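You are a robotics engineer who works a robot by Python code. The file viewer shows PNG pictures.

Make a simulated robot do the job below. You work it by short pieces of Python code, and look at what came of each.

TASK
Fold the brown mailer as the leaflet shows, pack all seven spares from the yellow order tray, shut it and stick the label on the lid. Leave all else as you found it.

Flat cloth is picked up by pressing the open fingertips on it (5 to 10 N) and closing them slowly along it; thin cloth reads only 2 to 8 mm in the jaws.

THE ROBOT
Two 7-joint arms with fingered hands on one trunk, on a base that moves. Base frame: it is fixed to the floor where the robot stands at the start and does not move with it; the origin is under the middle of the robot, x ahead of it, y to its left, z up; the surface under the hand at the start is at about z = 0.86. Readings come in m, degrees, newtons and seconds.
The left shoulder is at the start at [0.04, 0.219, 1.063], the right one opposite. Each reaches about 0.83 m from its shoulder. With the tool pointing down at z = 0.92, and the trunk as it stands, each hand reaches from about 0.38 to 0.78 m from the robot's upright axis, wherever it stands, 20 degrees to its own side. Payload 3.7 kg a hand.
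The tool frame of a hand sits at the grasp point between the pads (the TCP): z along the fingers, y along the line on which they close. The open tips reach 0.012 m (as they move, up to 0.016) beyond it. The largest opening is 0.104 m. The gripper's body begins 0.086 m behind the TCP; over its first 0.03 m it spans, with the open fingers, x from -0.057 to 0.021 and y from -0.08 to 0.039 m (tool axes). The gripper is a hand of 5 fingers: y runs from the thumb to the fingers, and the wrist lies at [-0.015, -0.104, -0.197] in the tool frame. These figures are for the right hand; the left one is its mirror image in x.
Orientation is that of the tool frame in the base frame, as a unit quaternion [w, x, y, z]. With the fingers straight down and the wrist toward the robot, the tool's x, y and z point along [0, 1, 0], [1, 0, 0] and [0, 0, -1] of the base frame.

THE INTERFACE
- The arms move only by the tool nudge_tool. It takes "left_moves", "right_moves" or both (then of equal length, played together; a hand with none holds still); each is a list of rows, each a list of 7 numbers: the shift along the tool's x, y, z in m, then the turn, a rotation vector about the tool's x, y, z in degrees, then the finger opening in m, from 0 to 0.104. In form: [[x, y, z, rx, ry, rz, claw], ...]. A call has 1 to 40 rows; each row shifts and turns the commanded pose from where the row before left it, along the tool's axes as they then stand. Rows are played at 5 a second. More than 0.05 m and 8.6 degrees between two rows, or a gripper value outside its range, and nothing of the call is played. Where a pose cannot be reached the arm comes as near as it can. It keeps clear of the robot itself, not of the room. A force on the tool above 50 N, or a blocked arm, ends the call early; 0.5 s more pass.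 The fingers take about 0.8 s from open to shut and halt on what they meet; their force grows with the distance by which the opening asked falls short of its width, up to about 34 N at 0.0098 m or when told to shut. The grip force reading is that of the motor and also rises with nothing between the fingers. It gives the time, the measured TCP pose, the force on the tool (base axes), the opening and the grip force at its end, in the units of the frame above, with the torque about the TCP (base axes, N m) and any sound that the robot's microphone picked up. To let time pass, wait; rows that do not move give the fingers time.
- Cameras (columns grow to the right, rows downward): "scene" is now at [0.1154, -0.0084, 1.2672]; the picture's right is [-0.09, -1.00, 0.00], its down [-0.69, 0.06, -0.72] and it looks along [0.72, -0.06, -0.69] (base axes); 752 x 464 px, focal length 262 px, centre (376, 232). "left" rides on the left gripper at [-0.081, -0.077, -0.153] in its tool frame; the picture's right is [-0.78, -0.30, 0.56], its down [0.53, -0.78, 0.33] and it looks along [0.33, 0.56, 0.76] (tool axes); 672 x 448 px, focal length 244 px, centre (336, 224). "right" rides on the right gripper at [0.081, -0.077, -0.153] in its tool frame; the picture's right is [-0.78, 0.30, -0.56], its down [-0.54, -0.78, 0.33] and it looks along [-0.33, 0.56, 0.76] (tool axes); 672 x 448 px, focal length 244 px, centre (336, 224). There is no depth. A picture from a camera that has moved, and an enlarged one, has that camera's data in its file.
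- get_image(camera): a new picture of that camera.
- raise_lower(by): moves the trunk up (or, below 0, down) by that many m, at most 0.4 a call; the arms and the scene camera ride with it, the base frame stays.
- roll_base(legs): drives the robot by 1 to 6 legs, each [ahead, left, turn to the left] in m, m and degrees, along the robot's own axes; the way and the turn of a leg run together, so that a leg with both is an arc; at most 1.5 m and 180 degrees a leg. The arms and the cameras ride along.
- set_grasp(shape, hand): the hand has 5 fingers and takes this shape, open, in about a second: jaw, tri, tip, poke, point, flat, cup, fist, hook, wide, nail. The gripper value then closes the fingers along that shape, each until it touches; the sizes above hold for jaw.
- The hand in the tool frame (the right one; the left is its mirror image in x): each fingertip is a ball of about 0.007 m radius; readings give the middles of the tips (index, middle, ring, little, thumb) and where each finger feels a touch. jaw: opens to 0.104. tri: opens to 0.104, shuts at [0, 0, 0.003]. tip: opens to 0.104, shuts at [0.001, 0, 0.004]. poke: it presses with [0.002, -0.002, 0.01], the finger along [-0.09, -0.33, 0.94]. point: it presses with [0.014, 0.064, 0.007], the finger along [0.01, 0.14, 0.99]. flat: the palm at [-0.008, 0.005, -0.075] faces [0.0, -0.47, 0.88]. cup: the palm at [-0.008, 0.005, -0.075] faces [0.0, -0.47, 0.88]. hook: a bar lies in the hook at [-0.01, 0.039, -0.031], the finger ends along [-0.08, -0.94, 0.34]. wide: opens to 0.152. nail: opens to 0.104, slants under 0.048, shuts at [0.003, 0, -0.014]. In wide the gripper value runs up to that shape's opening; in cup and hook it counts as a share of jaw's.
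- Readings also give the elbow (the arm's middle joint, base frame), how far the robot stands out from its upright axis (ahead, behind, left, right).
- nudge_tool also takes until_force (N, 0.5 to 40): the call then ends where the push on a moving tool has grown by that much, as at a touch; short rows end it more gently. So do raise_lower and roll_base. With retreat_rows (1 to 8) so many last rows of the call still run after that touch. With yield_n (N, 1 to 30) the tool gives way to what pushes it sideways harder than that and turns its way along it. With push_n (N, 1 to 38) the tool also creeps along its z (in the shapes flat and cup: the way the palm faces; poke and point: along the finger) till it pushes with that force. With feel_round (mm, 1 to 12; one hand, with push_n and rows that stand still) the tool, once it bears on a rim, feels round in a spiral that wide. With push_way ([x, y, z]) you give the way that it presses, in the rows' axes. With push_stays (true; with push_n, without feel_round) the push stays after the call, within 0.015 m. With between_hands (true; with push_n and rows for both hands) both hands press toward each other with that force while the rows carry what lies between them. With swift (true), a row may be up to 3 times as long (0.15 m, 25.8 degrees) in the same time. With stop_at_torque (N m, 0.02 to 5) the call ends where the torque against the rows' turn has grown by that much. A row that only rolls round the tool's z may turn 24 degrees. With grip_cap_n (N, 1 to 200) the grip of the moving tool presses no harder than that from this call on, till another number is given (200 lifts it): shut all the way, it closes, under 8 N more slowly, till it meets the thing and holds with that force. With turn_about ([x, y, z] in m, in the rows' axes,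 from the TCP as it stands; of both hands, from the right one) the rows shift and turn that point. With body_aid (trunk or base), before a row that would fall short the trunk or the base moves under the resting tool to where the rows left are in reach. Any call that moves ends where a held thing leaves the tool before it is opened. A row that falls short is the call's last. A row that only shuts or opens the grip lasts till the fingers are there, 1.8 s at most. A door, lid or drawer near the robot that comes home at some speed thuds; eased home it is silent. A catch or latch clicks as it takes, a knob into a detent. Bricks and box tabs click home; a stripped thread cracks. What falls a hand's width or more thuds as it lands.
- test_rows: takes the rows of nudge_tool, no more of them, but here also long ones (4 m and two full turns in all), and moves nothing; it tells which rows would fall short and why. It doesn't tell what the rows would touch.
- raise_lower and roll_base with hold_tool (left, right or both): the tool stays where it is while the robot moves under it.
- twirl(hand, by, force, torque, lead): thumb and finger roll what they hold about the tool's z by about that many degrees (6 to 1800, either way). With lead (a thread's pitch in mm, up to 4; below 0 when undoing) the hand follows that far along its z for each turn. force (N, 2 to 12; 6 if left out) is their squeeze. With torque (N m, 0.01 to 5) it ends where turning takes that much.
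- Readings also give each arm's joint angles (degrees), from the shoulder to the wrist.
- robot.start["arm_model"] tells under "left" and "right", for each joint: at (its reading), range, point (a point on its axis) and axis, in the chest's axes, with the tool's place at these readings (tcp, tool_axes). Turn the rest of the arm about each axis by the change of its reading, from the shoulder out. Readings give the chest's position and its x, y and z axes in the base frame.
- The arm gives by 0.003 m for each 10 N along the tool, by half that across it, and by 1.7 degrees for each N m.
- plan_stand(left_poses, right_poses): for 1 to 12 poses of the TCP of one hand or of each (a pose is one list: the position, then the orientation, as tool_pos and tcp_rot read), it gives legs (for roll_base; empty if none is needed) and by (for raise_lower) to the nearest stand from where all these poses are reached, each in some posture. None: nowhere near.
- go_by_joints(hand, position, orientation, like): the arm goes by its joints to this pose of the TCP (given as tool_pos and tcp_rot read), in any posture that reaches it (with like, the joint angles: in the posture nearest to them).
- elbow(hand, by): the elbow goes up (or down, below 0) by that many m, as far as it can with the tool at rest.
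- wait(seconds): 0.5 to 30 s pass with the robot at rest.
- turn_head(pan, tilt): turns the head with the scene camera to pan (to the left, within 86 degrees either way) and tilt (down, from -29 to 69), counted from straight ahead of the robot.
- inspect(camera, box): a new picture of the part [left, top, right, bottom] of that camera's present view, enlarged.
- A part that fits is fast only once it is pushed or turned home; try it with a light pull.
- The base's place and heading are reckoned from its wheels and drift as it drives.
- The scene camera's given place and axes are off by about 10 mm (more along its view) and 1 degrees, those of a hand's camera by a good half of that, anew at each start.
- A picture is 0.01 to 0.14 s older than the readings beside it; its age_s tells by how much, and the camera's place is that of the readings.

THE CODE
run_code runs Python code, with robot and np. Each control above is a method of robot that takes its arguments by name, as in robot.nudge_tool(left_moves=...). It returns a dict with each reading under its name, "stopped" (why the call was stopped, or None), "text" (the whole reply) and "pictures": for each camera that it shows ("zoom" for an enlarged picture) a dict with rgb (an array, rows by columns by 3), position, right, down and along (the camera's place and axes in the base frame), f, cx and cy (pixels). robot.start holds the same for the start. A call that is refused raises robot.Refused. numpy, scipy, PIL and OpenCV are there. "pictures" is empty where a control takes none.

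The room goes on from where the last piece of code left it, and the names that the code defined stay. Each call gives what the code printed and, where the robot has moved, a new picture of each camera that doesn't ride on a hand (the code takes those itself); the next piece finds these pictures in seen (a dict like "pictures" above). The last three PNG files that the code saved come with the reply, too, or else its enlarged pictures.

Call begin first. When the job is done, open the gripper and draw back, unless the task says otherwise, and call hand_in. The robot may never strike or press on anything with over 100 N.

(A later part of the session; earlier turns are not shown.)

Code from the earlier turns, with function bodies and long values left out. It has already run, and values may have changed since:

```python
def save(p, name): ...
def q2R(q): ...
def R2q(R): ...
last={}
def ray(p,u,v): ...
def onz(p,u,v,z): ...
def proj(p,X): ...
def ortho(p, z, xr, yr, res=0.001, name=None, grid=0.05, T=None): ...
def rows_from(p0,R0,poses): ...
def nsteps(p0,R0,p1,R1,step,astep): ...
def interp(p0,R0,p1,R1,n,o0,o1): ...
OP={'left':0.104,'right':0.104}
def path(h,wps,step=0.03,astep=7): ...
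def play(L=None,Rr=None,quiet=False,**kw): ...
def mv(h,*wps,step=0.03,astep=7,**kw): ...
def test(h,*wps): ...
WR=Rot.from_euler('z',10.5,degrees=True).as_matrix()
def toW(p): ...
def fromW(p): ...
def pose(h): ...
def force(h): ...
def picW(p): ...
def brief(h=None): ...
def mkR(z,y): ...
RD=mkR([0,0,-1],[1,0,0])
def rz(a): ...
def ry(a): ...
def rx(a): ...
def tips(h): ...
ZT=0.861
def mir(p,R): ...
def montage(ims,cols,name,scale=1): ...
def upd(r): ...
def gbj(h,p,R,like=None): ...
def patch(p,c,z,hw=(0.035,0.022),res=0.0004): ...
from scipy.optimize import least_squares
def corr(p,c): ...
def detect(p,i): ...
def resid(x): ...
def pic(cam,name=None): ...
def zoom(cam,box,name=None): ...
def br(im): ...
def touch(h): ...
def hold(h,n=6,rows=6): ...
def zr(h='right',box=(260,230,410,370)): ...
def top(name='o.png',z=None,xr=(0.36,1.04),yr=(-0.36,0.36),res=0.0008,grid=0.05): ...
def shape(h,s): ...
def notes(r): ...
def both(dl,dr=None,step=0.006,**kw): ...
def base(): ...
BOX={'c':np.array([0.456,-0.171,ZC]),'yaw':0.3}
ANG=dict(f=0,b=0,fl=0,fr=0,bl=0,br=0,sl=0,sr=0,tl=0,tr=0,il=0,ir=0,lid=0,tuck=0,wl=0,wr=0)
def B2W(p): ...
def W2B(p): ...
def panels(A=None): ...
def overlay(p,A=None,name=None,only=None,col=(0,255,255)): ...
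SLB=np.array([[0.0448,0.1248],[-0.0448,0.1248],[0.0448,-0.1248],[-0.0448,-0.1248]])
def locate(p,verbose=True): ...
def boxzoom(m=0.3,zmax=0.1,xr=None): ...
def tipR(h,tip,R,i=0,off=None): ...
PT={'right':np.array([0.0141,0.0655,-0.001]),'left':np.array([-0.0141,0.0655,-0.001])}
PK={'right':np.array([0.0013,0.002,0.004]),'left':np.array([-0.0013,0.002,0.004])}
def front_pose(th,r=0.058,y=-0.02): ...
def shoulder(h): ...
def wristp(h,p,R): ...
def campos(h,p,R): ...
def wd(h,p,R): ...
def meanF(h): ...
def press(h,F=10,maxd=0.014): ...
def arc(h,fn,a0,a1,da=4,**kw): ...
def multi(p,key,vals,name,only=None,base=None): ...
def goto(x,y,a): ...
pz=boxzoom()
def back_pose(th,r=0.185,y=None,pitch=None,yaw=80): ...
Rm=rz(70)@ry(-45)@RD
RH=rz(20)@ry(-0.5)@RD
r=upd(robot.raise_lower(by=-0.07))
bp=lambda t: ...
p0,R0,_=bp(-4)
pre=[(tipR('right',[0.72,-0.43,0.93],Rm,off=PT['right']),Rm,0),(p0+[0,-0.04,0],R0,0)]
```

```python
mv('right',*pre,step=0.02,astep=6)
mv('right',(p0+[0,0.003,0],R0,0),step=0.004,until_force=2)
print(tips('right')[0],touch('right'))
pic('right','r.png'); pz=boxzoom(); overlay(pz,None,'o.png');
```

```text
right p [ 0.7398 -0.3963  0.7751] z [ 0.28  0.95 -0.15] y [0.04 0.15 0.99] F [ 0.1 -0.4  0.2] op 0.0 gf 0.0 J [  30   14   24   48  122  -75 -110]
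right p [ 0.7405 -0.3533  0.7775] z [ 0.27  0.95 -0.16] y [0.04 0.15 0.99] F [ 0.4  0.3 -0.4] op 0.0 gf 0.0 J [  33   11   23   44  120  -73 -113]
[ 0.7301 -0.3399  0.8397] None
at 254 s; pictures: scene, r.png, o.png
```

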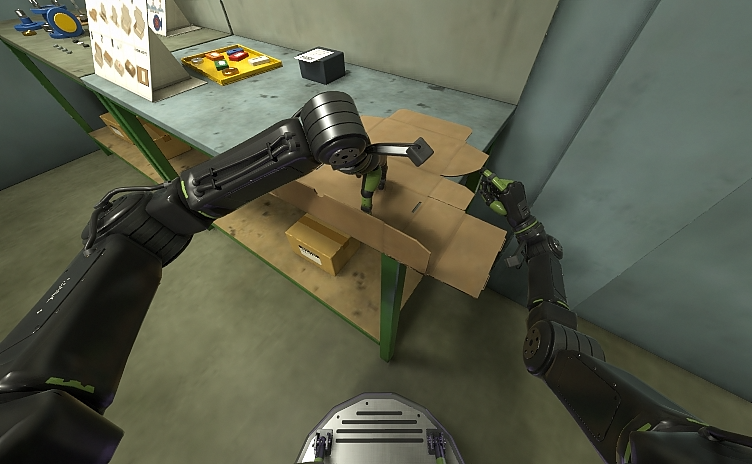

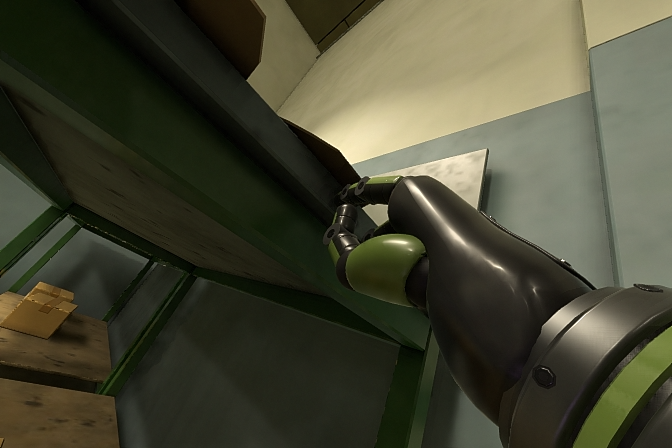

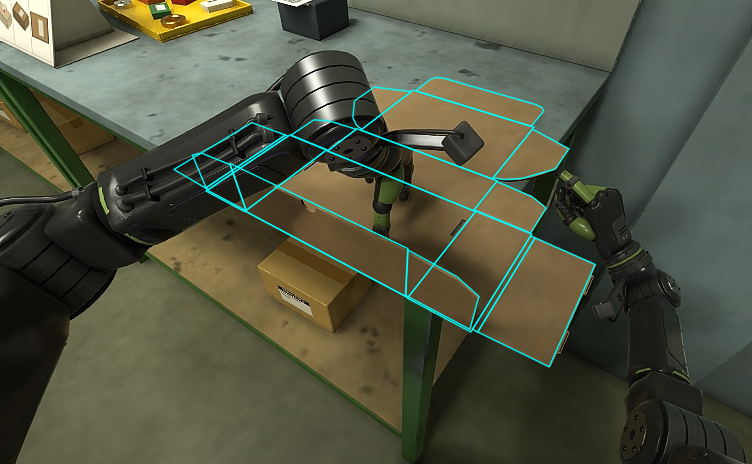

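```python
def bp(t,r=0.185): return back_pose(t,r=r,y=np.interp(t,[-10,5,16],[-0.1765,-0.1765,-0.152]),yaw=np.interp(t,[0,30],[74,80]))
a=-4
for b in (6,16,28):
    arc('right',bp,a,b,da=1.5); a=b
    print(b,meanF('right'),W2B(tips('right')[0]),touch('right'),'L',np.round(WR.T@np.array(last['left_mean force']),2))
pr=pic('right'); overlay(pr,dict(b=22),'r.png'); pl=pic('left'); overlay(pl,dict(b=22),'l.png');
```

```text
6 [ 0.2  -0.27 -1.1 ] [ 0.273  -0.1764  0.0072] [[0.0147, 0.068, -0.0146], None, None, None, None] L [-0.73 -0.19 12.34]
16 [ 0.02 -0.6  -1.  ] [ 0.2646 -0.1503  0.0371] [[0.0186, 0.0691, -0.0036], None, None, None, None] L [-0.21  0.19 12.56]
28 [ 0.61  0.67 -1.87] [ 0.2515 -0.1515  0.0769] [[0.0193, 0.0696, -0.0033], None, None, None, None] L [-0.77 -0.51 12.63]
at 261 s; pictures: scene, r.png, l.png
```

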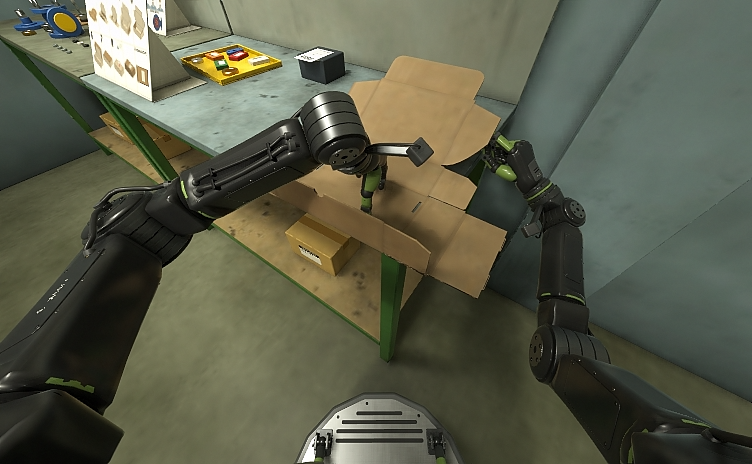

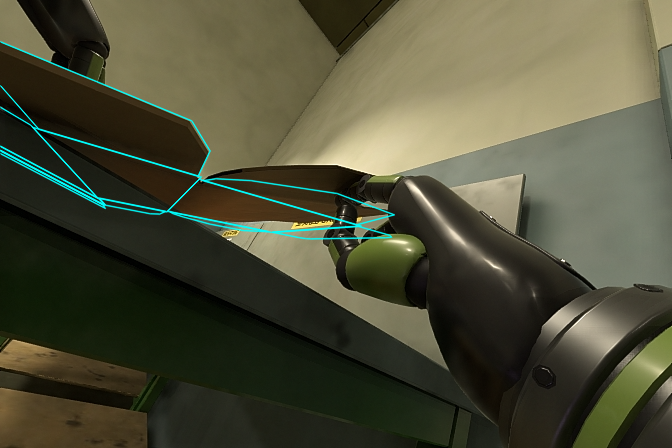

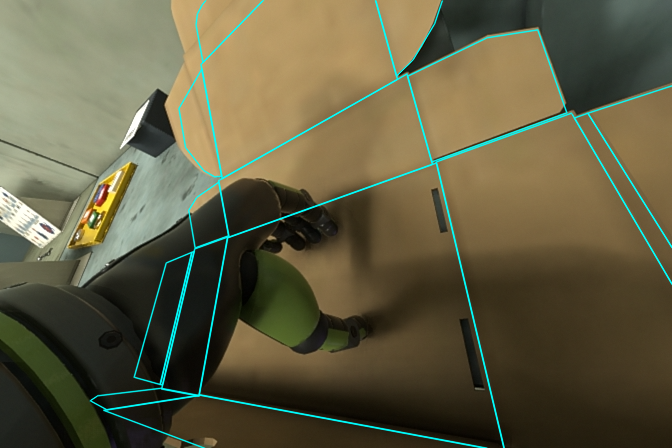

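```python
for b in (42,60,82):
    arc('right',bp,a,b,da=2.5); a=b
    print(b,meanF('right'),W2B(tips('right')[0]),touch('right'),'L',np.round(WR.T@np.array(last['left_mean force']),2))
pl=pic('left'); multi(pl,'b',[65,70,75,80],'l.png',['b','br']); pr=pic('right'); overlay(pr,dict(b=75,lid=9),'r.png');
```

```text
42 [ 0.97  0.03 -2.31] [ 0.2307 -0.1506  0.1123] [[0.0185, 0.0686, -0.0029], None, None, None, None] L [-0.67  0.12 13.12]
60 [ 1.58 -0.23 -1.29] [ 0.1874 -0.1542  0.1539] [[0.0211, 0.0641, -0.018], None, None, None, None] L [-0.86 -0.2  12.63]
82 [ 1.62  0.19 -0.62] [ 0.1182 -0.1527  0.1795] [None, None, None, None, [0.0235, 0.0306, -0.0262]] L [-0.56  0.17 12.64]
at 269 s; pictures: scene, l.png, r.png
```

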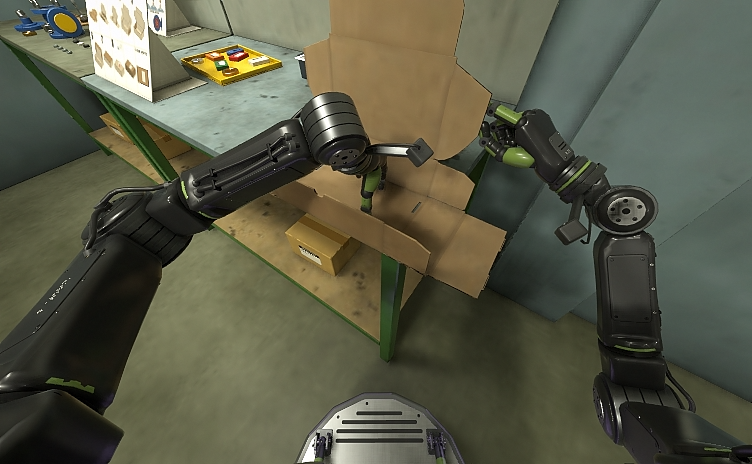

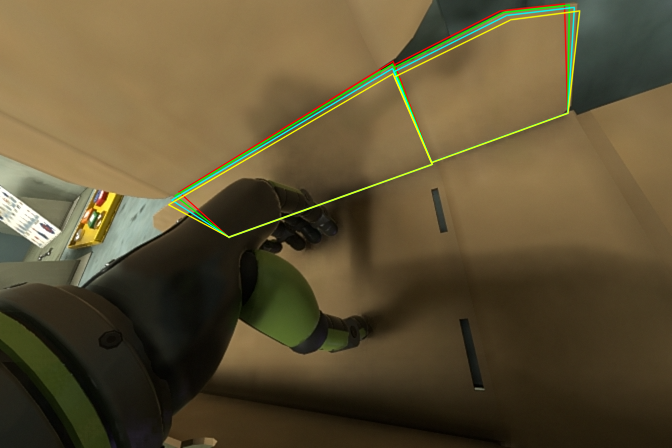

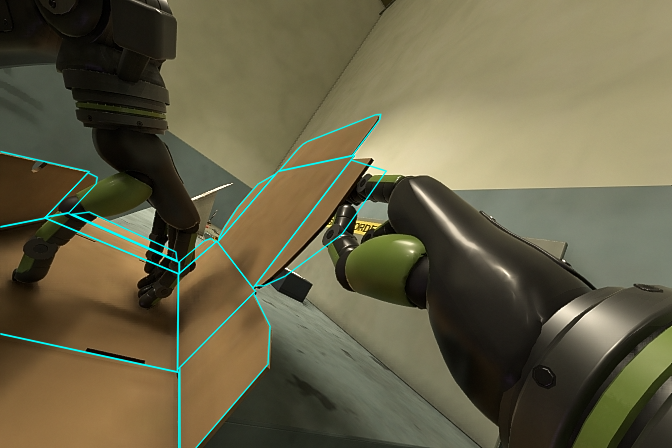

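```python
arc('right',bp,a,94,da=2.5); a=94
print(meanF('right'),W2B(tips('right')[0]),touch('right'),'L',np.round(WR.T@np.array(last['left_mean force']),2),touch('left'))
pr=pic('right'); i1=overlay(pr,dict(b=87,lid=9));
arc('right',bp,a,50,da=3); a=50
print(meanF('right'),touch('right'))
p,R=pose('right'); mv('right',(p+[0,-0.07,0],R),step=0.02)
upd(robot.wait(seconds=0.5))
pr=pic('right'); i2=overlay(pr,dict(b=57,lid=-2)); montage([i1,i2],2,'m.png')
```

```text
[ 1.27 -0.93 -0.73] [ 0.081  -0.1529  0.1824] [None, None, None, None, [0.0253, 0.0308, -0.0263]] L [ 0.   0.4 12.2] [[-0.0102, 0.0424, 0.0116], [0.0091, 0.0415, 0.0111], None, None, [-0.004, -0.0479, 0.0112]]
[ 0.03 -0.35  0.18] None
right p [ 0.6808 -0.4112  0.9372] z [ 0.16  0.94 -0.3 ] y [0.05 0.29 0.95] F [-0.4  0.6  0.7] op 0.0 gf 0.0 J [ 21  24  17  92 113 -57 -67]
at 276 s; pictures: scene, m.png
```

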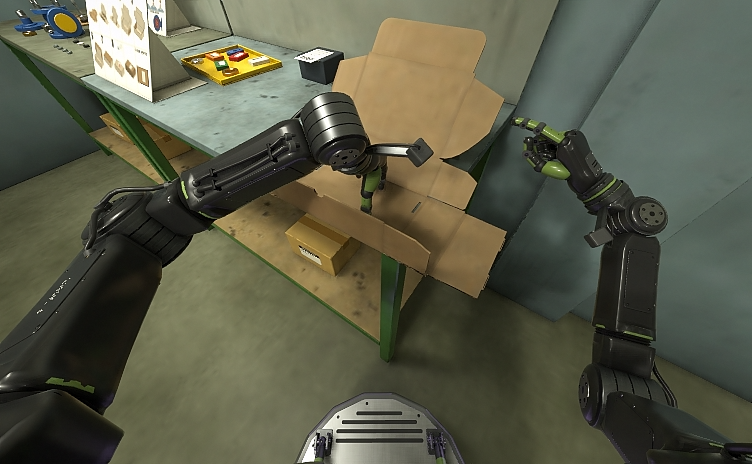

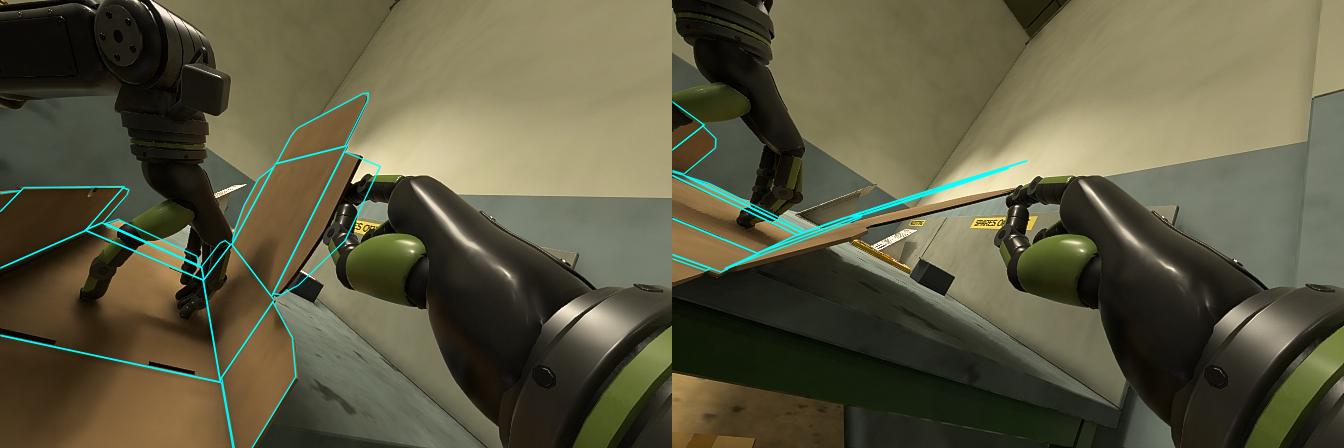

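```python
ANG['b']=49; ANG['lid']=-2
p,R=pose('left'); mv('left',(p+[-0.005,0,0.05],R),([0.44,-0.2,1.02],R),([0.36,-0.02,1.06],rz(35)@RD),step=0.025)
mv('right',([0.66,-0.50,1.04],rz(50)@ry(-20)@RD,0),step=0.025)
shape('right','poke'); OP['right']=0
r=upd(robot.raise_lower(by=0.18)); notes(r); brief()
mv('right',([0.60,-0.47,1.24],rz(35)@RD,0),step=0.025)
print(last['trunk travel left (down, up)'])
```

```text
left p [ 0.361  -0.021   1.0505] z [-0.01 -0.   -1.  ] y [ 0.82  0.57 -0.01] F [ 0.   0.2 -0.1] op 0.0684 gf 0.1 J [  99   46  -59   97   72 -102   44]
right p [ 0.6611 -0.5016  1.0387] z [ 0.22  0.26 -0.94] y [0.6  0.72 0.34] F [ 0.2 -0.1 -0.7] op 0.0 gf 0.1 J [ 59  65 -15 112  74 -84  17]
right poke 0.0 [[0.0017, 0.0046, 0.0037], [-0.0088, -0.0029, -0.0406], [-0.0252, -0.0078, -0.0505], [-0.0386, -0.0093, -0.0584], [0.0101, 0.0011, -0.039]]
left p [ 0.3611 -0.0205  1.2319] z [-0.01 -0.   -1.  ] y [ 0.82  0.57 -0.01] F [-0.  -0.2  0.6] op 0.0684 gf 0.1 J [ 100   46  -60   97   73 -102   45]
right p [ 0.6615 -0.5004  1.2195] z [ 0.22  0.26 -0.94] y [0.6  0.72 0.34] F [ 0.4 -1.   0.1] op 0.0 gf 0.0 J [ 59  65 -15 112  74 -83  17]
right p [ 0.6001 -0.4684  1.2365] z [-0.   -0.01 -1.  ] y [ 0.83  0.56 -0.01] F [ 0.4 -0.5  0.2] op 0.0 gf 0.0 J [  89   51  -40  108   72 -114   43]
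[-0.446, 0.025]
at 288 s; pictures: scene
```

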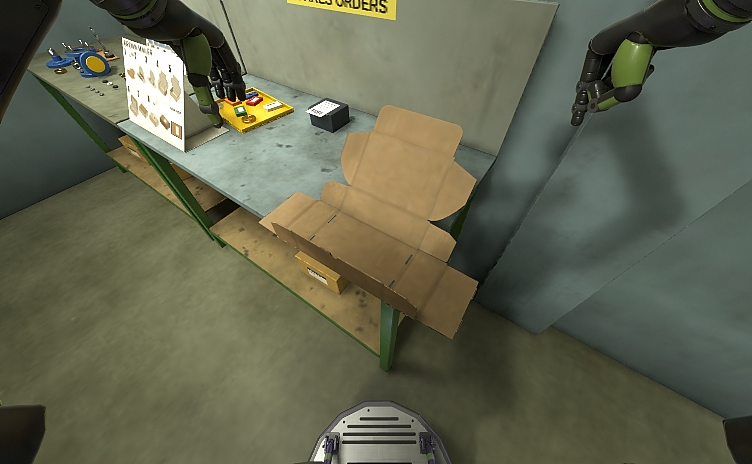

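```python
goto(0.0,-0.15,0)
r=upd(robot.turn_head(pan=0,tilt=52))
def boxzoom(m=0.3,zmax=0.1,xr=None,pts=None):
    ps=pic('scene')
    if pts is None: pts=np.concatenate(list(panels().values()))
    uv=np.array([proj(ps,B2W(x)) for x in pts]); b=[max(0,uv[:,0].min()-12),max(0,uv[:,1].min()-12),min(752,uv[:,0].max()+12),min(464,uv[:,1].max()+12)]
    return zoom('scene',b)
pz=boxzoom(); locate(pz); overlay(pz,None,'o.png'); brief()
```

```text
base [-0.0041 -0.1483 -0.8   ] None
slots 2 {'c': array([ 0.4569, -0.1728,  0.8635]), 'yaw': np.float64(0.9468769693966292)}
left p [0.5203 0.0743 1.2318] z [-0.01  0.   -1.  ] y [ 1.   -0.01 -0.01] F [-0.2  0.   0.1] op 0.0684 gf 0.1 J [  99   46  -59   98   72 -102   45]
right p [ 0.4527 -0.4299  1.2375] z [-0.   -0.01 -1.  ] y [ 1.   -0.01 -0.  ] F [ 0.4 -0.3 -0.3] op 0.0 gf 0.1 J [  89   51  -40  108   72 -114   43]
at 293 s; pictures: scene, o.png
```

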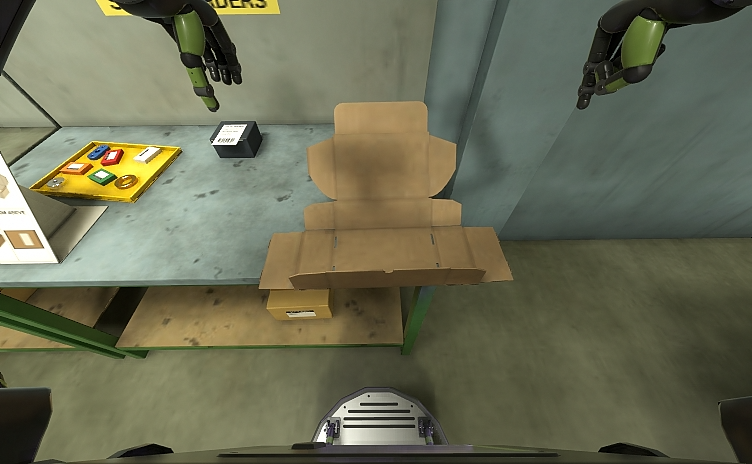

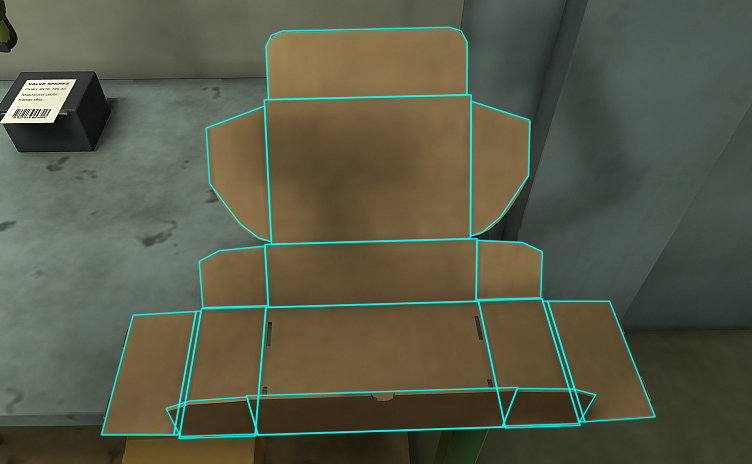

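```python
def hook_pose(ph,y=-0.03):
    t=np.radians(ph); d=np.array([np.cos(t),0,np.sin(t)]); n=np.array([-np.sin(t),0,np.cos(t)])
    r=np.interp(ph,[48,90,139],[0.307,0.295,0.29]); off=np.interp(ph,[48,90,139],[0.022,0.010,0.0085])
    tip=B2W(np.array([0.085,y,-0.0012])+r*d-off*n)
    pitch=np.interp(ph,[48,90,139],[22,15,5]); yaw=np.interp(ph,[70,139],[0,60])
    R=rz(yaw)@ry(-pitch)@RD
    return (tipR('right',tip,R,off=PK['right']),R,0.0)
p0,R0,_=hook_pose(47)
pre=[([0.65,-0.25,1.17],R0,0),(p0+[0.008,0,0.05],R0,0),(p0+[0.008,0,0],R0,0)]
print([round(wd('right',*w[:2]),3) for w in pre+[hook_pose(t) for t in(50,70,90,110,125,140)]])
test('right',*pre,*[hook_pose(t) for t in(50,70,90,110,125,140)])
RH=rz(-45)@ry(-0.5)@RD
ph=B2W([-0.005,0.25,0])
mv('left',(ph+[0,0,0.12],RH,0.065),(ph+[0,0,0.028],RH,0.065),step=0.025)
mv('left',(ph+[0,0,0.002],RH,0.065),step=0.004,until_force=3)
press('left',13); print(W2B(tips('left')))
```

```text
[np.float64(0.467), np.float64(0.59), np.float64(0.587), np.float64(0.569), np.float64(0.492), np.float64(0.405), np.float64(0.333), np.float64(0.287), np.float64(0.25)]
every row is in reach
right fingertips at the last pose, as now bent (base frame): [[0.38, -0.285, 1.057], [0.388, -0.297, 1.107], [0.401, -0.306, 1.115], [0.412, -0.313, 1.12], [0.374, -0.291, 1.101]]
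left p [0.4443 0.0782 0.893 ] z [ 0.01 -0.01 -1.  ] y [ 0.71 -0.71  0.01] F [ 0.2 -1.  -0.4] op 0.0638 gf 0.0 J [ 50  67 -66 113  71 -46  -1]
left p [0.4499 0.076  0.8741] z [ 0.01 -0.   -1.  ] y [ 0.71 -0.71  0.01] F [0.  0.  1.3] op 0.0638 gf 0.1 J [ 51  66 -69 111  70 -43  -1]
STOPPED stopped in row 7 (left hand): the force on the tool changed by as much as was asked; the commanded pose now lies on the row's line, as far along as the tool got
press left d 0.0054 F [-2.41  1.67 12.3 ] z [0.4499 0.0762 0.8729] [True, True, False, False, True]
[[ 0.0163  0.2203  0.0058]
 [ 0.0309  0.2298  0.0068]
 [ 0.0448  0.2389  0.0093]
 [ 0.0576  0.2488  0.0226]
 [-0.0311  0.2787  0.0057]]
at 303 s; pictures: scene
```

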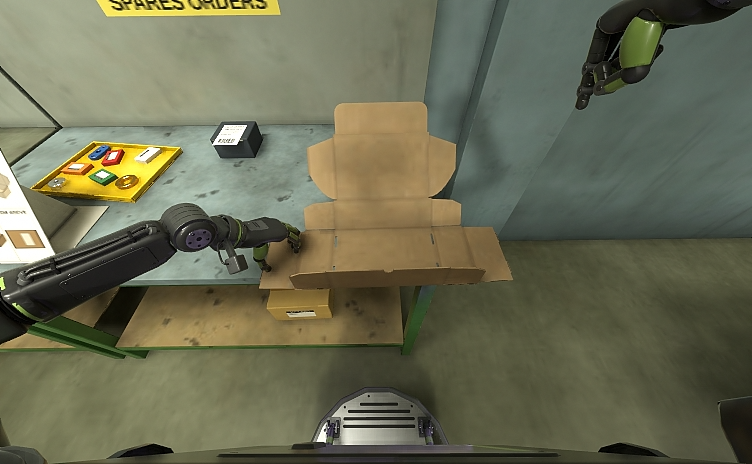

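```python
mv('right',*pre,step=0.025)
print(touch('right'))
a=47
for b in (70,100):
    arc('right',hook_pose,a,b,da=2.5); a=b
    print(b,meanF('right'),W2B(tips('right')[0]),touch('right'),'L',np.round(WR.T@np.array(last['left_mean force']),2))
pl=pic('left'); overlay(pl,dict(b=91,lid=11),'l.png'); pr=pic('right'); overlay(pr,dict(b=91,lid=11),'r.png');
```

```text
right p [ 0.7726 -0.1987  1.0751] z [ 0.37  0.   -0.93] y [ 0.93 -0.    0.37] F [-0.1  0.1  0.3] op 0.0 gf 0.0 J [ 83   3 -69  42  31 -52  47]
None
70 [ 0.53 -0.19  0.28] [ 0.1962 -0.0294  0.2754] [[0.0032, -0.0019, -0.0189], None, None, None, None] L [-0.13  1.24 12.3 ]
100 [ 0.8  -0.26  0.3 ] [ 0.0421 -0.0324  0.2925] [[0.0056, -0.0034, 0.005], None, None, None, None] L [-0.81  1.29 11.7 ]
at 314 s; pictures: scene, l.png, r.png
```

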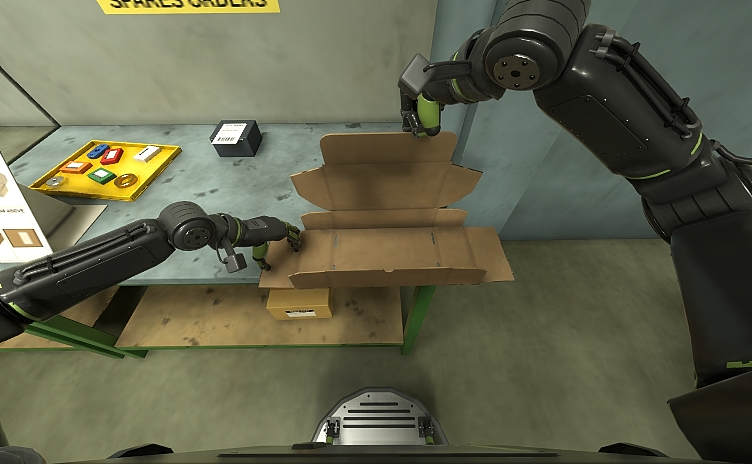

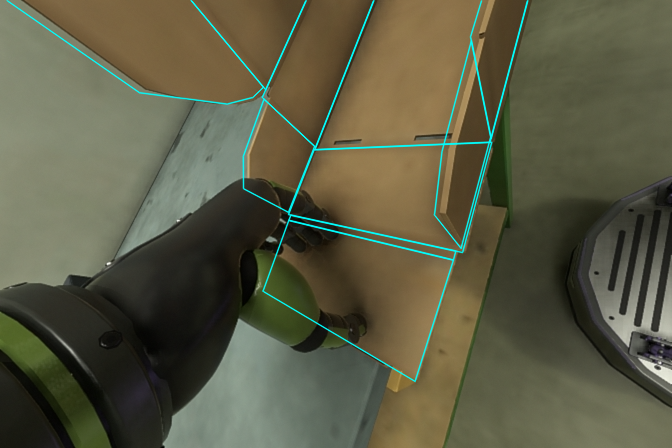

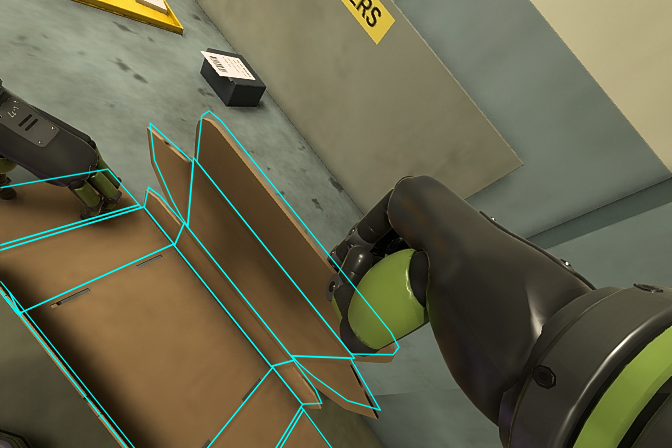

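```python
arc('right',hook_pose,a,58,da=3); a=58
p,R=pose('left'); RH=rz(-35)@ry(-0.5)@RD; ph=B2W([-0.012,0.258,0])
mv('left',(p+[0,0,0.02],R),step=0.008); mv('left',(ph+[0,0,0.022],RH,0.06),step=0.01)
mv('left',(ph+[0,0,0.002],RH,0.06),step=0.004,until_force=3)
press('left',13); print(W2B(tips('left')), W2B(campos('left',*pose('left'))))
for b in (100,120,138):
    arc('right',hook_pose,a,b,da=2.5); a=b
    print(b,meanF('right'),W2B(tips('right')[0]),touch('right'),'L',np.round(WR.T@np.array(last['left_mean force']),2))
pl=pic('left'); multi(pl,'b',[115,120,125,130,135],'l.png',['bl']); pr=pic('right'); overlay(pr,dict(b=128,lid=12),'r.png');
```

```text
left p [0.4492 0.0797 0.8789] z [ 0.01 -0.   -1.  ] y [ 0.71 -0.71  0.01] F [-0.2  0.1  0.9] op 0.0643 gf 0.1 J [ 51  67 -69 112  70 -44  -1]
STOPPED stopped in row 3 (left hand): the held thing left the tool; the commanded pose is now the measured one
left p [0.4404 0.0816 0.8871] z [ 0.   -0.01 -1.  ] y [ 0.82 -0.57  0.01] F [ 0.8 -0.4 -0.3] op 0.06 gf 0.0 J [ 48  68 -67 117  59 -46  18]
left p [0.4406 0.0841 0.8751] z [ 0.01 -0.   -1.  ] y [ 0.82 -0.57  0.01] F [-0.2 -1.2  1. ] op 0.0599 gf 0.0 J [ 47  68 -68 116  57 -44  18]
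STOPPED stopped in row 5 (left hand): the force on the tool changed by as much as was asked; the commanded pose now lies on the row's line, as far along as the tool got
press left d 0.0061 F [-1.06  0.93 13.53] z [0.4413 0.0825 0.8741] [False, True, False, False, True]
[[ 0.0147  0.2295  0.0071]
 [ 0.0248  0.2421  0.0067]
 [ 0.0347  0.2554  0.0112]
 [ 0.0427  0.2692  0.0223]
 [-0.0431  0.2782  0.0072]] [-0.1227  0.2356  0.1626]
100 [0.59 0.07 0.1 ] [ 0.0412 -0.031   0.2911] [[0.0056, -0.0042, 0.0029], None, None, None, None] L [-1.78  1.89 14.71]
120 [0.57 0.22 0.57] [-0.0602 -0.0353  0.2578] [[0.0072, -0.0098, 0.0031], None, None, None, None] L [-1.89  2.32 14.35]
138 [0.5  0.15 0.67] [-0.1326 -0.0367  0.2014] [[0.0068, -0.008, 0.0075], None, None, None, None] L [-0.6   2.28 13.61]
at 336 s; pictures: scene, l.png, r.png
```

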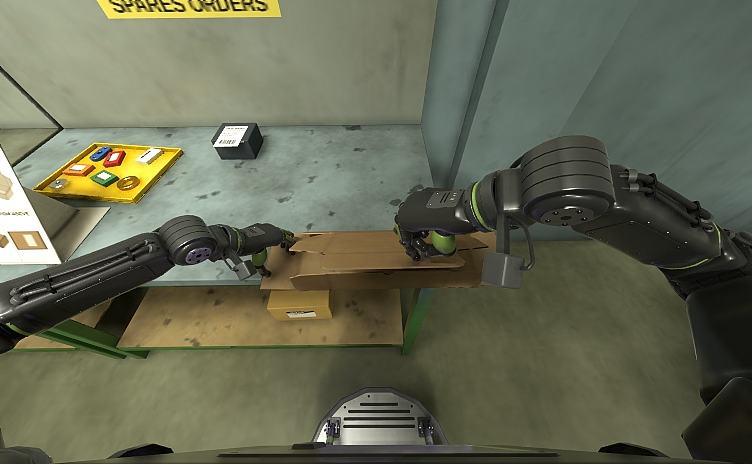

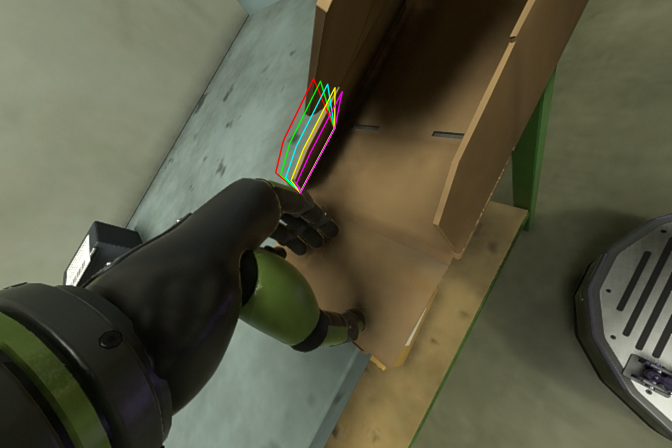

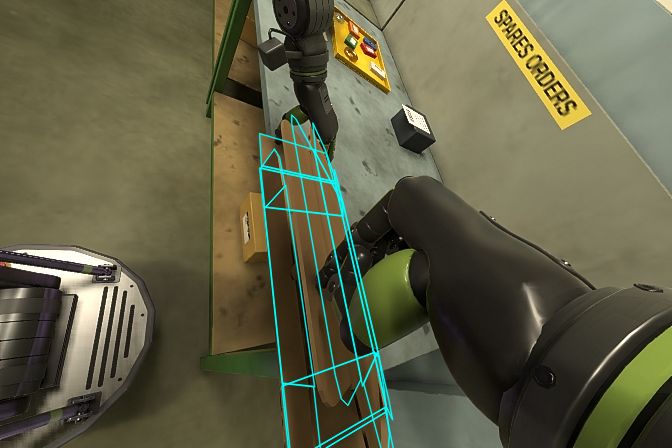

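```python
arc('right',hook_pose,a,76,da=3); a=76
print(meanF('right'),touch('right'))
pl=pic('left'); multi(pl,'b',[75,80,85,90,95],'l.png',['bl','wl'],base=dict(lid=0)); pz=boxzoom(pts=np.concatenate(list(panels(dict(b=88)).values()))); locate(pz); overlay(pz,dict(b=87,lid=0),'o.png');
```

```text
[-0.04  0.02 -0.46] None
slots 2 {'c': array([ 0.4542, -0.1739,  0.8635]), 'yaw': np.float64(0.2586941246481533)}
at 341 s; pictures: scene, l.png, o.png
```

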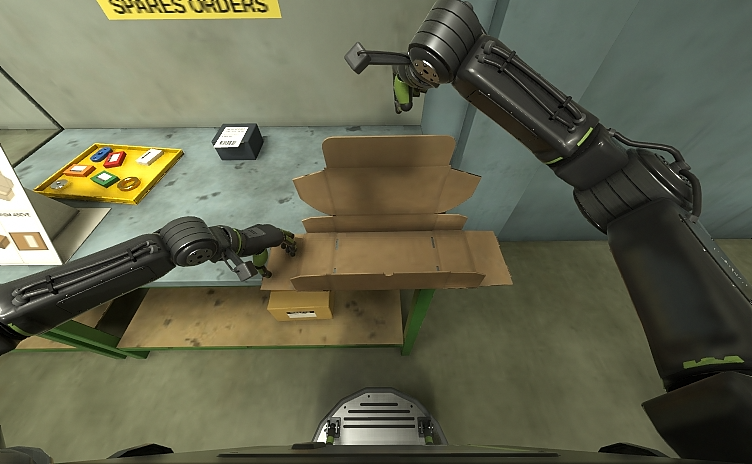

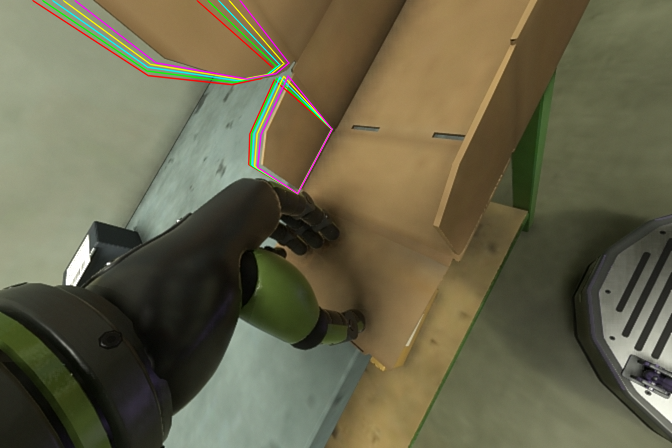

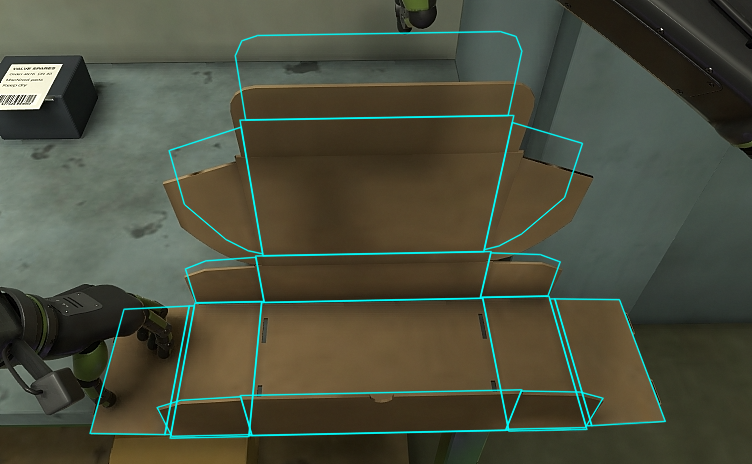

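```python
def fitang(picks,keys,setit=True):
    # picks: (picture, panel, vertex, u, v)
    def res(x):
        A=dict(zip(keys,x)); P=panels(A)
        return np.concatenate([(proj(p,B2W(P[k][i]))-[u,v]) for p,k,i,u,v in picks])
    s=least_squares(res,[ANG[k] for k in keys]); out=dict(zip(keys,np.round(s.x,1))); print(out,'res',np.round(s.fun,1))
    if setit: ANG.update(out)
ANG.update(b=95,lid=3)
fitang([(pz,'wl',4,164,183),(pz,'wr',4,593,178),(pz,'lid',1,524,152),(pz,'lid',2,238,157),(pz,'tuck',4,258,88),(pz,'tuck',3,512,84),(pz,'bl',2,187,277),(pz,'br',2,561,270),(pl,'bl',2,262,164),(pl,'bl',3,266,132)],['b','lid','tuck','wr','wl'])
overlay(pz,None,'o.png'); overlay(pl,None,'l.png');
```

```text
{'b': np.float64(98.0), 'lid': np.float64(0.3), 'tuck': np.float64(3.3), 'wr': np.float64(2.7), 'wl': np.float64(0.1)} res [-2.4 -0.4  1.8 -0.4 -0.1 -0.3 -3.2 -0.3 -6.9 -0.4  3.5 -0.8 -3.   0.1
  1.5 -0.1 -1.2  2.3 -1.1  1.5]
at 341 s; pictures: o.png, l.png
```

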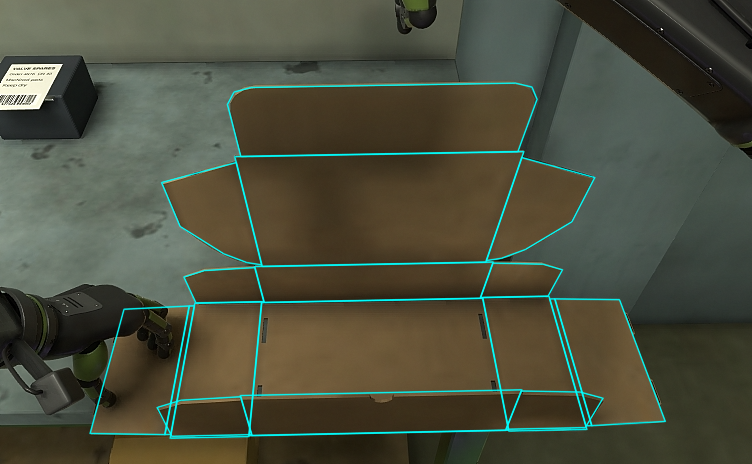

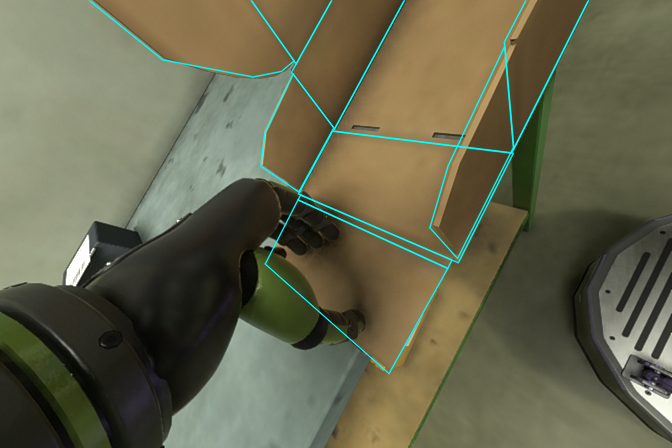

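```python
def unfold_pose(ph,y=-0.03,r=0.285):
    t=np.radians(ph); d=np.array([np.cos(t),0,np.sin(t)]); n=np.array([-np.sin(t),0,np.cos(t)])
    tip=B2W(np.array([0.085,y,0])+r*d+0.008*n)
    pitch=np.interp(ph,[50,100],[35,35]); yaw=np.interp(ph,[60,105],[10,35])
    R=rz(yaw)@ry(-pitch)@RD
    return (tipR('right',tip,R,off=PK['right']),R,0.0)
p,R=pose('right'); p0,R0,_=unfold_pose(104)
print(wd('right',p0,R0))
mv('right',(p+[0,0,0.065],R),([p0[0],p0[1],1.215],rz(35)@ry(-20)@RD),(p0,R0),step=0.025)
a=104
arc('right',unfold_pose,a,52,da=2.5); print(meanF('right'),touch('right'))
pl=pic('left'); i1=multi(pl,'b',[50,55,60,65,70],None,['bl'])
arc('right',unfold_pose,52,102,da=3); print(meanF('right'),touch('right'))
pl=pic('left'); i2=multi(pl,'b',[80,85,90,95,100],None,['bl','wl']); montage([i1,i2],2,'m.png')
```

```text
0.2733995626731146
right p [ 0.4591 -0.2085  1.1392] z [ 0.47  0.33 -0.82] y [0.68 0.46 0.57] F [ 0.4 -0.8  1. ] op 0.0 gf 0.1 J [ 58  44 -46 135  39 -65  44]
[-0.11  0.04  0.25] None
[ 0.02 -0.09 -0.05] None
at 354 s; pictures: scene, m.png
```

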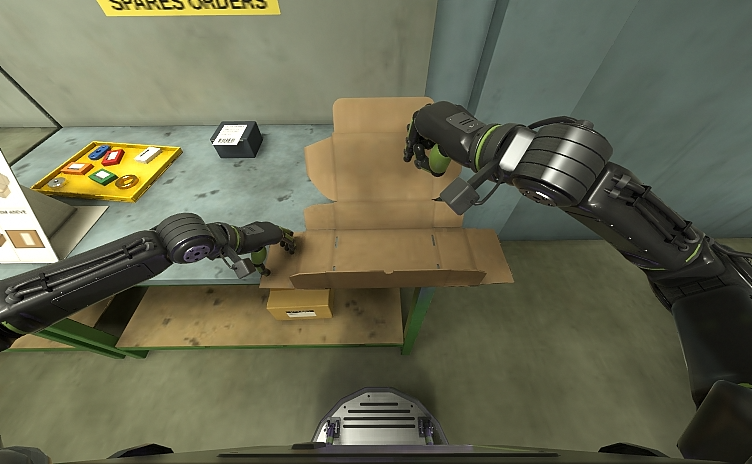

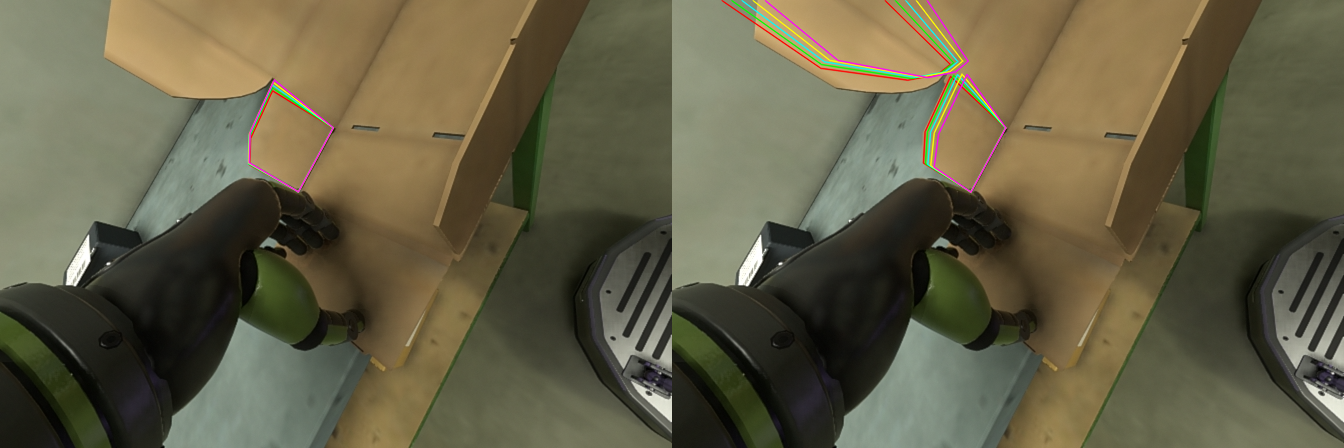

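```python
ANG.update(b=55,lid=-2,tuck=0,wr=0,wl=0)
pz=boxzoom(); overlay(pz,None,'o.png');
p0,R0,_=hook_pose(50)
mv('right',([0.55,-0.2,1.19],R0,0),(p0+[0.008,0,0.06],R0,0),step=0.025)
pr=pic('right'); overlay(pr,None,'r.png'); pl=pic('left'); multi(pl,'b',[50,55,60,65],'l.png',['wl']);
```

```text
right p [ 0.7559 -0.2046  1.1479] z [ 0.37  0.   -0.93] y [0.93 0.   0.37] F [ 0.7 -0.  -0.2] op 0.0 gf 0.0 J [ 85   3 -55  48  26 -64  39]
at 357 s; pictures: scene, o.png, r.png, l.png
```

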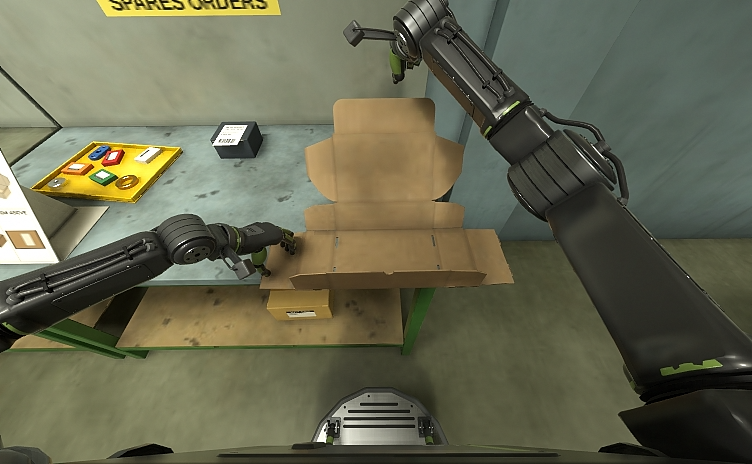

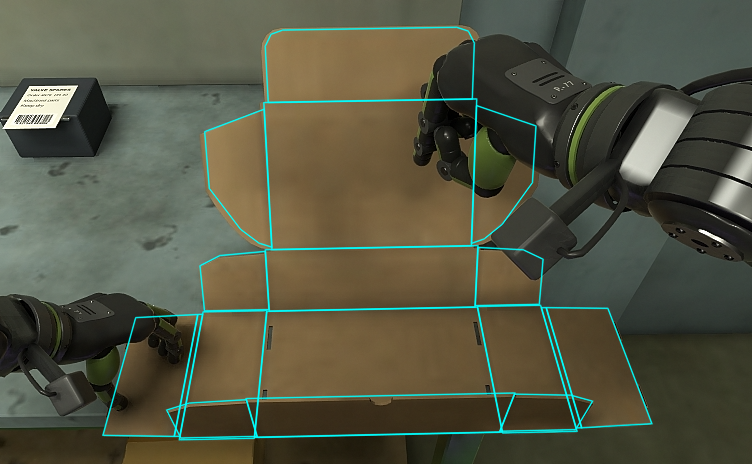

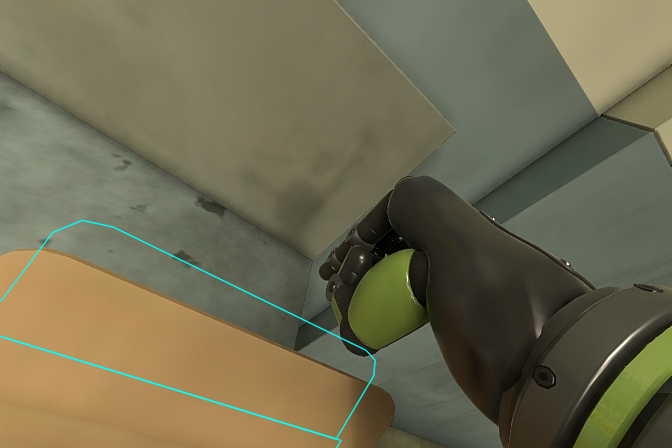

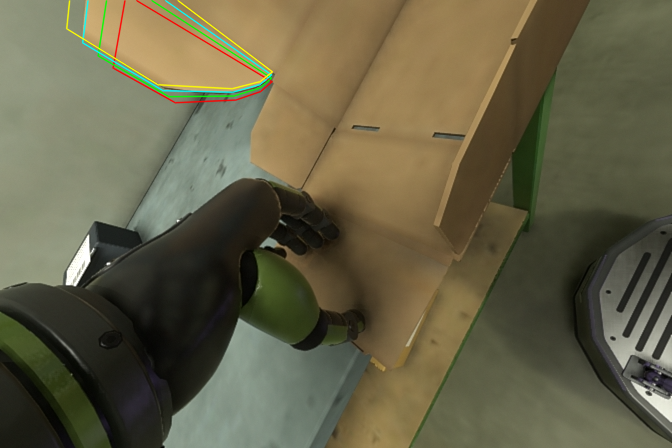

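```python
p0,R0,_=hook_pose(54)
mv('right',(p0+[0.008,0,0.0],R0,0),step=0.02)
arc('right',hook_pose,54,124,da=2.5); print(meanF('right'),touch('right'))
pl=pic('left'); i1=multi(pl,'b',[105,110,115,120,125],None,['bl'])
arc('right',hook_pose,124,72,da=3); print(meanF('right'),touch('right'))
pl=pic('left'); i2=multi(pl,'b',[75,80,85,90,95],None,['bl','wl'],dict(lid=0)); montage([i1,i2],2,'m.png')
ANG.update(b=85,lid=0)
pz=boxzoom(); locate(pz); multi(pz,'b',[75,80,85,90,95],'o.png',['tuck']);
```

```text
right p [ 0.743  -0.2046  1.1063] z [ 0.35  0.   -0.94] y [0.94 0.   0.35] F [ 5.4 -3.8  9.7] op 0.0 gf 0.0 J [ 80   6 -58  55  25 -64  43]
[0.29 0.16 0.11] [None, None, None, None, [0.0075, -0.0391, -0.0362]]
[-0.46 -0.12  0.  ] None
slots 0 {'c': array([ 0.4542, -0.1739,  0.8635]), 'yaw': np.float64(0.2586941246481533)}
at 370 s; pictures: scene, m.png, o.png
```

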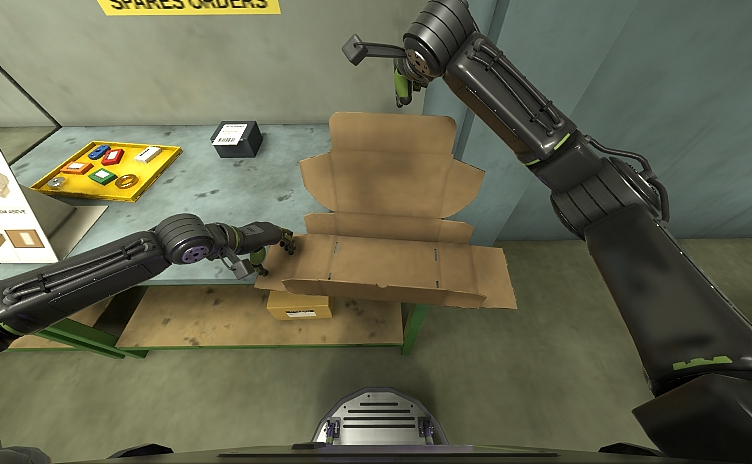

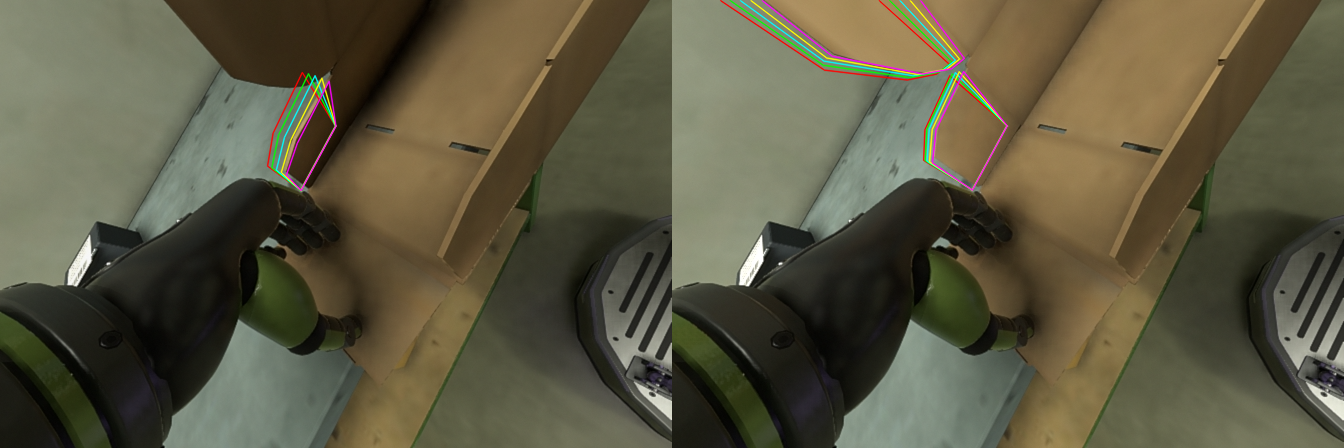

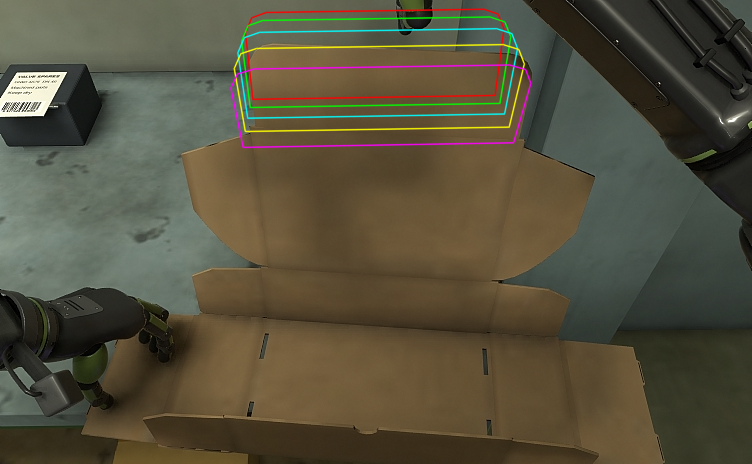

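```python
def fitall(picks,keys,pose_=True,setit=True):
    # picks: (picture, panel or 'slot'/'pt', index or point, u, v)
    c0=BOX['c'].copy(); y0=BOX['yaw']
    def res(x):
        A=dict(zip(keys,x[3:])); P=panels(A); out=[]
        c=c0+[x[0],x[1],0] if pose_ else c0; Rz=rz(y0+x[2]) if pose_ else rz(y0)
        for p,k,i,u,v in picks:
            X=np.array([*SLB[i],0]) if k=='slot' else (np.array(i) if k=='pt' else P[k][i])
            out+=list((proj(p,c+Rz@X)-[u,v]))
        return np.array(out+([] if pose_ else list(x[:3])))
    s=least_squares(res,[0,0,0]+[ANG[k] for k in keys],x_scale=[0.01,0.01,1]+[1]*len(keys)); out={k:float(np.round(v,1)) for k,v in zip(keys,s.x[3:])}
    if setit:
        ANG.update(out)
        if pose_: BOX['c']=c0+[s.x[0],s.x[1],0]; BOX['yaw']=y0+s.x[2]
    print(out,BOX,'res',np.round(s.fun,1))
fitall([(pz,'slot',0,264,346),(pz,'slot',2,485,361),(pz,'wl',4,182,153),(pz,'wr',4,595,177),(pz,'tuck',4,266,45),(pz,'tuck',3,511,56),(pz,'bl',2,193,275),(pz,'br',2,568,299),(pz,'fl',2,145,418),(pz,'ir',2,634,348)],['b','lid','tuck','f'])
locate(pz); overlay(pz,None,'o.png');
```

```text
{'b': 78.4, 'lid': 6.9, 'tuck': 2.8, 'f': 92.6} {'c': array([ 0.4216, -0.1679,  0.8635]), 'yaw': np.float64(-5.9354949435620785)} res [-0.4  0.7  0.4  1.4 -2.5  0.6  0.9 -2.1  1.   0.6  2.1 -0.6 -0.7 -0.9
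  2.  -0.9 -2.6 -1.  -0.9 -0.5]
slots 2 {'c': array([ 0.423 , -0.1682,  0.8635]), 'yaw': np.float64(-5.993852508309688)}
at 370 s; pictures: o.png
```

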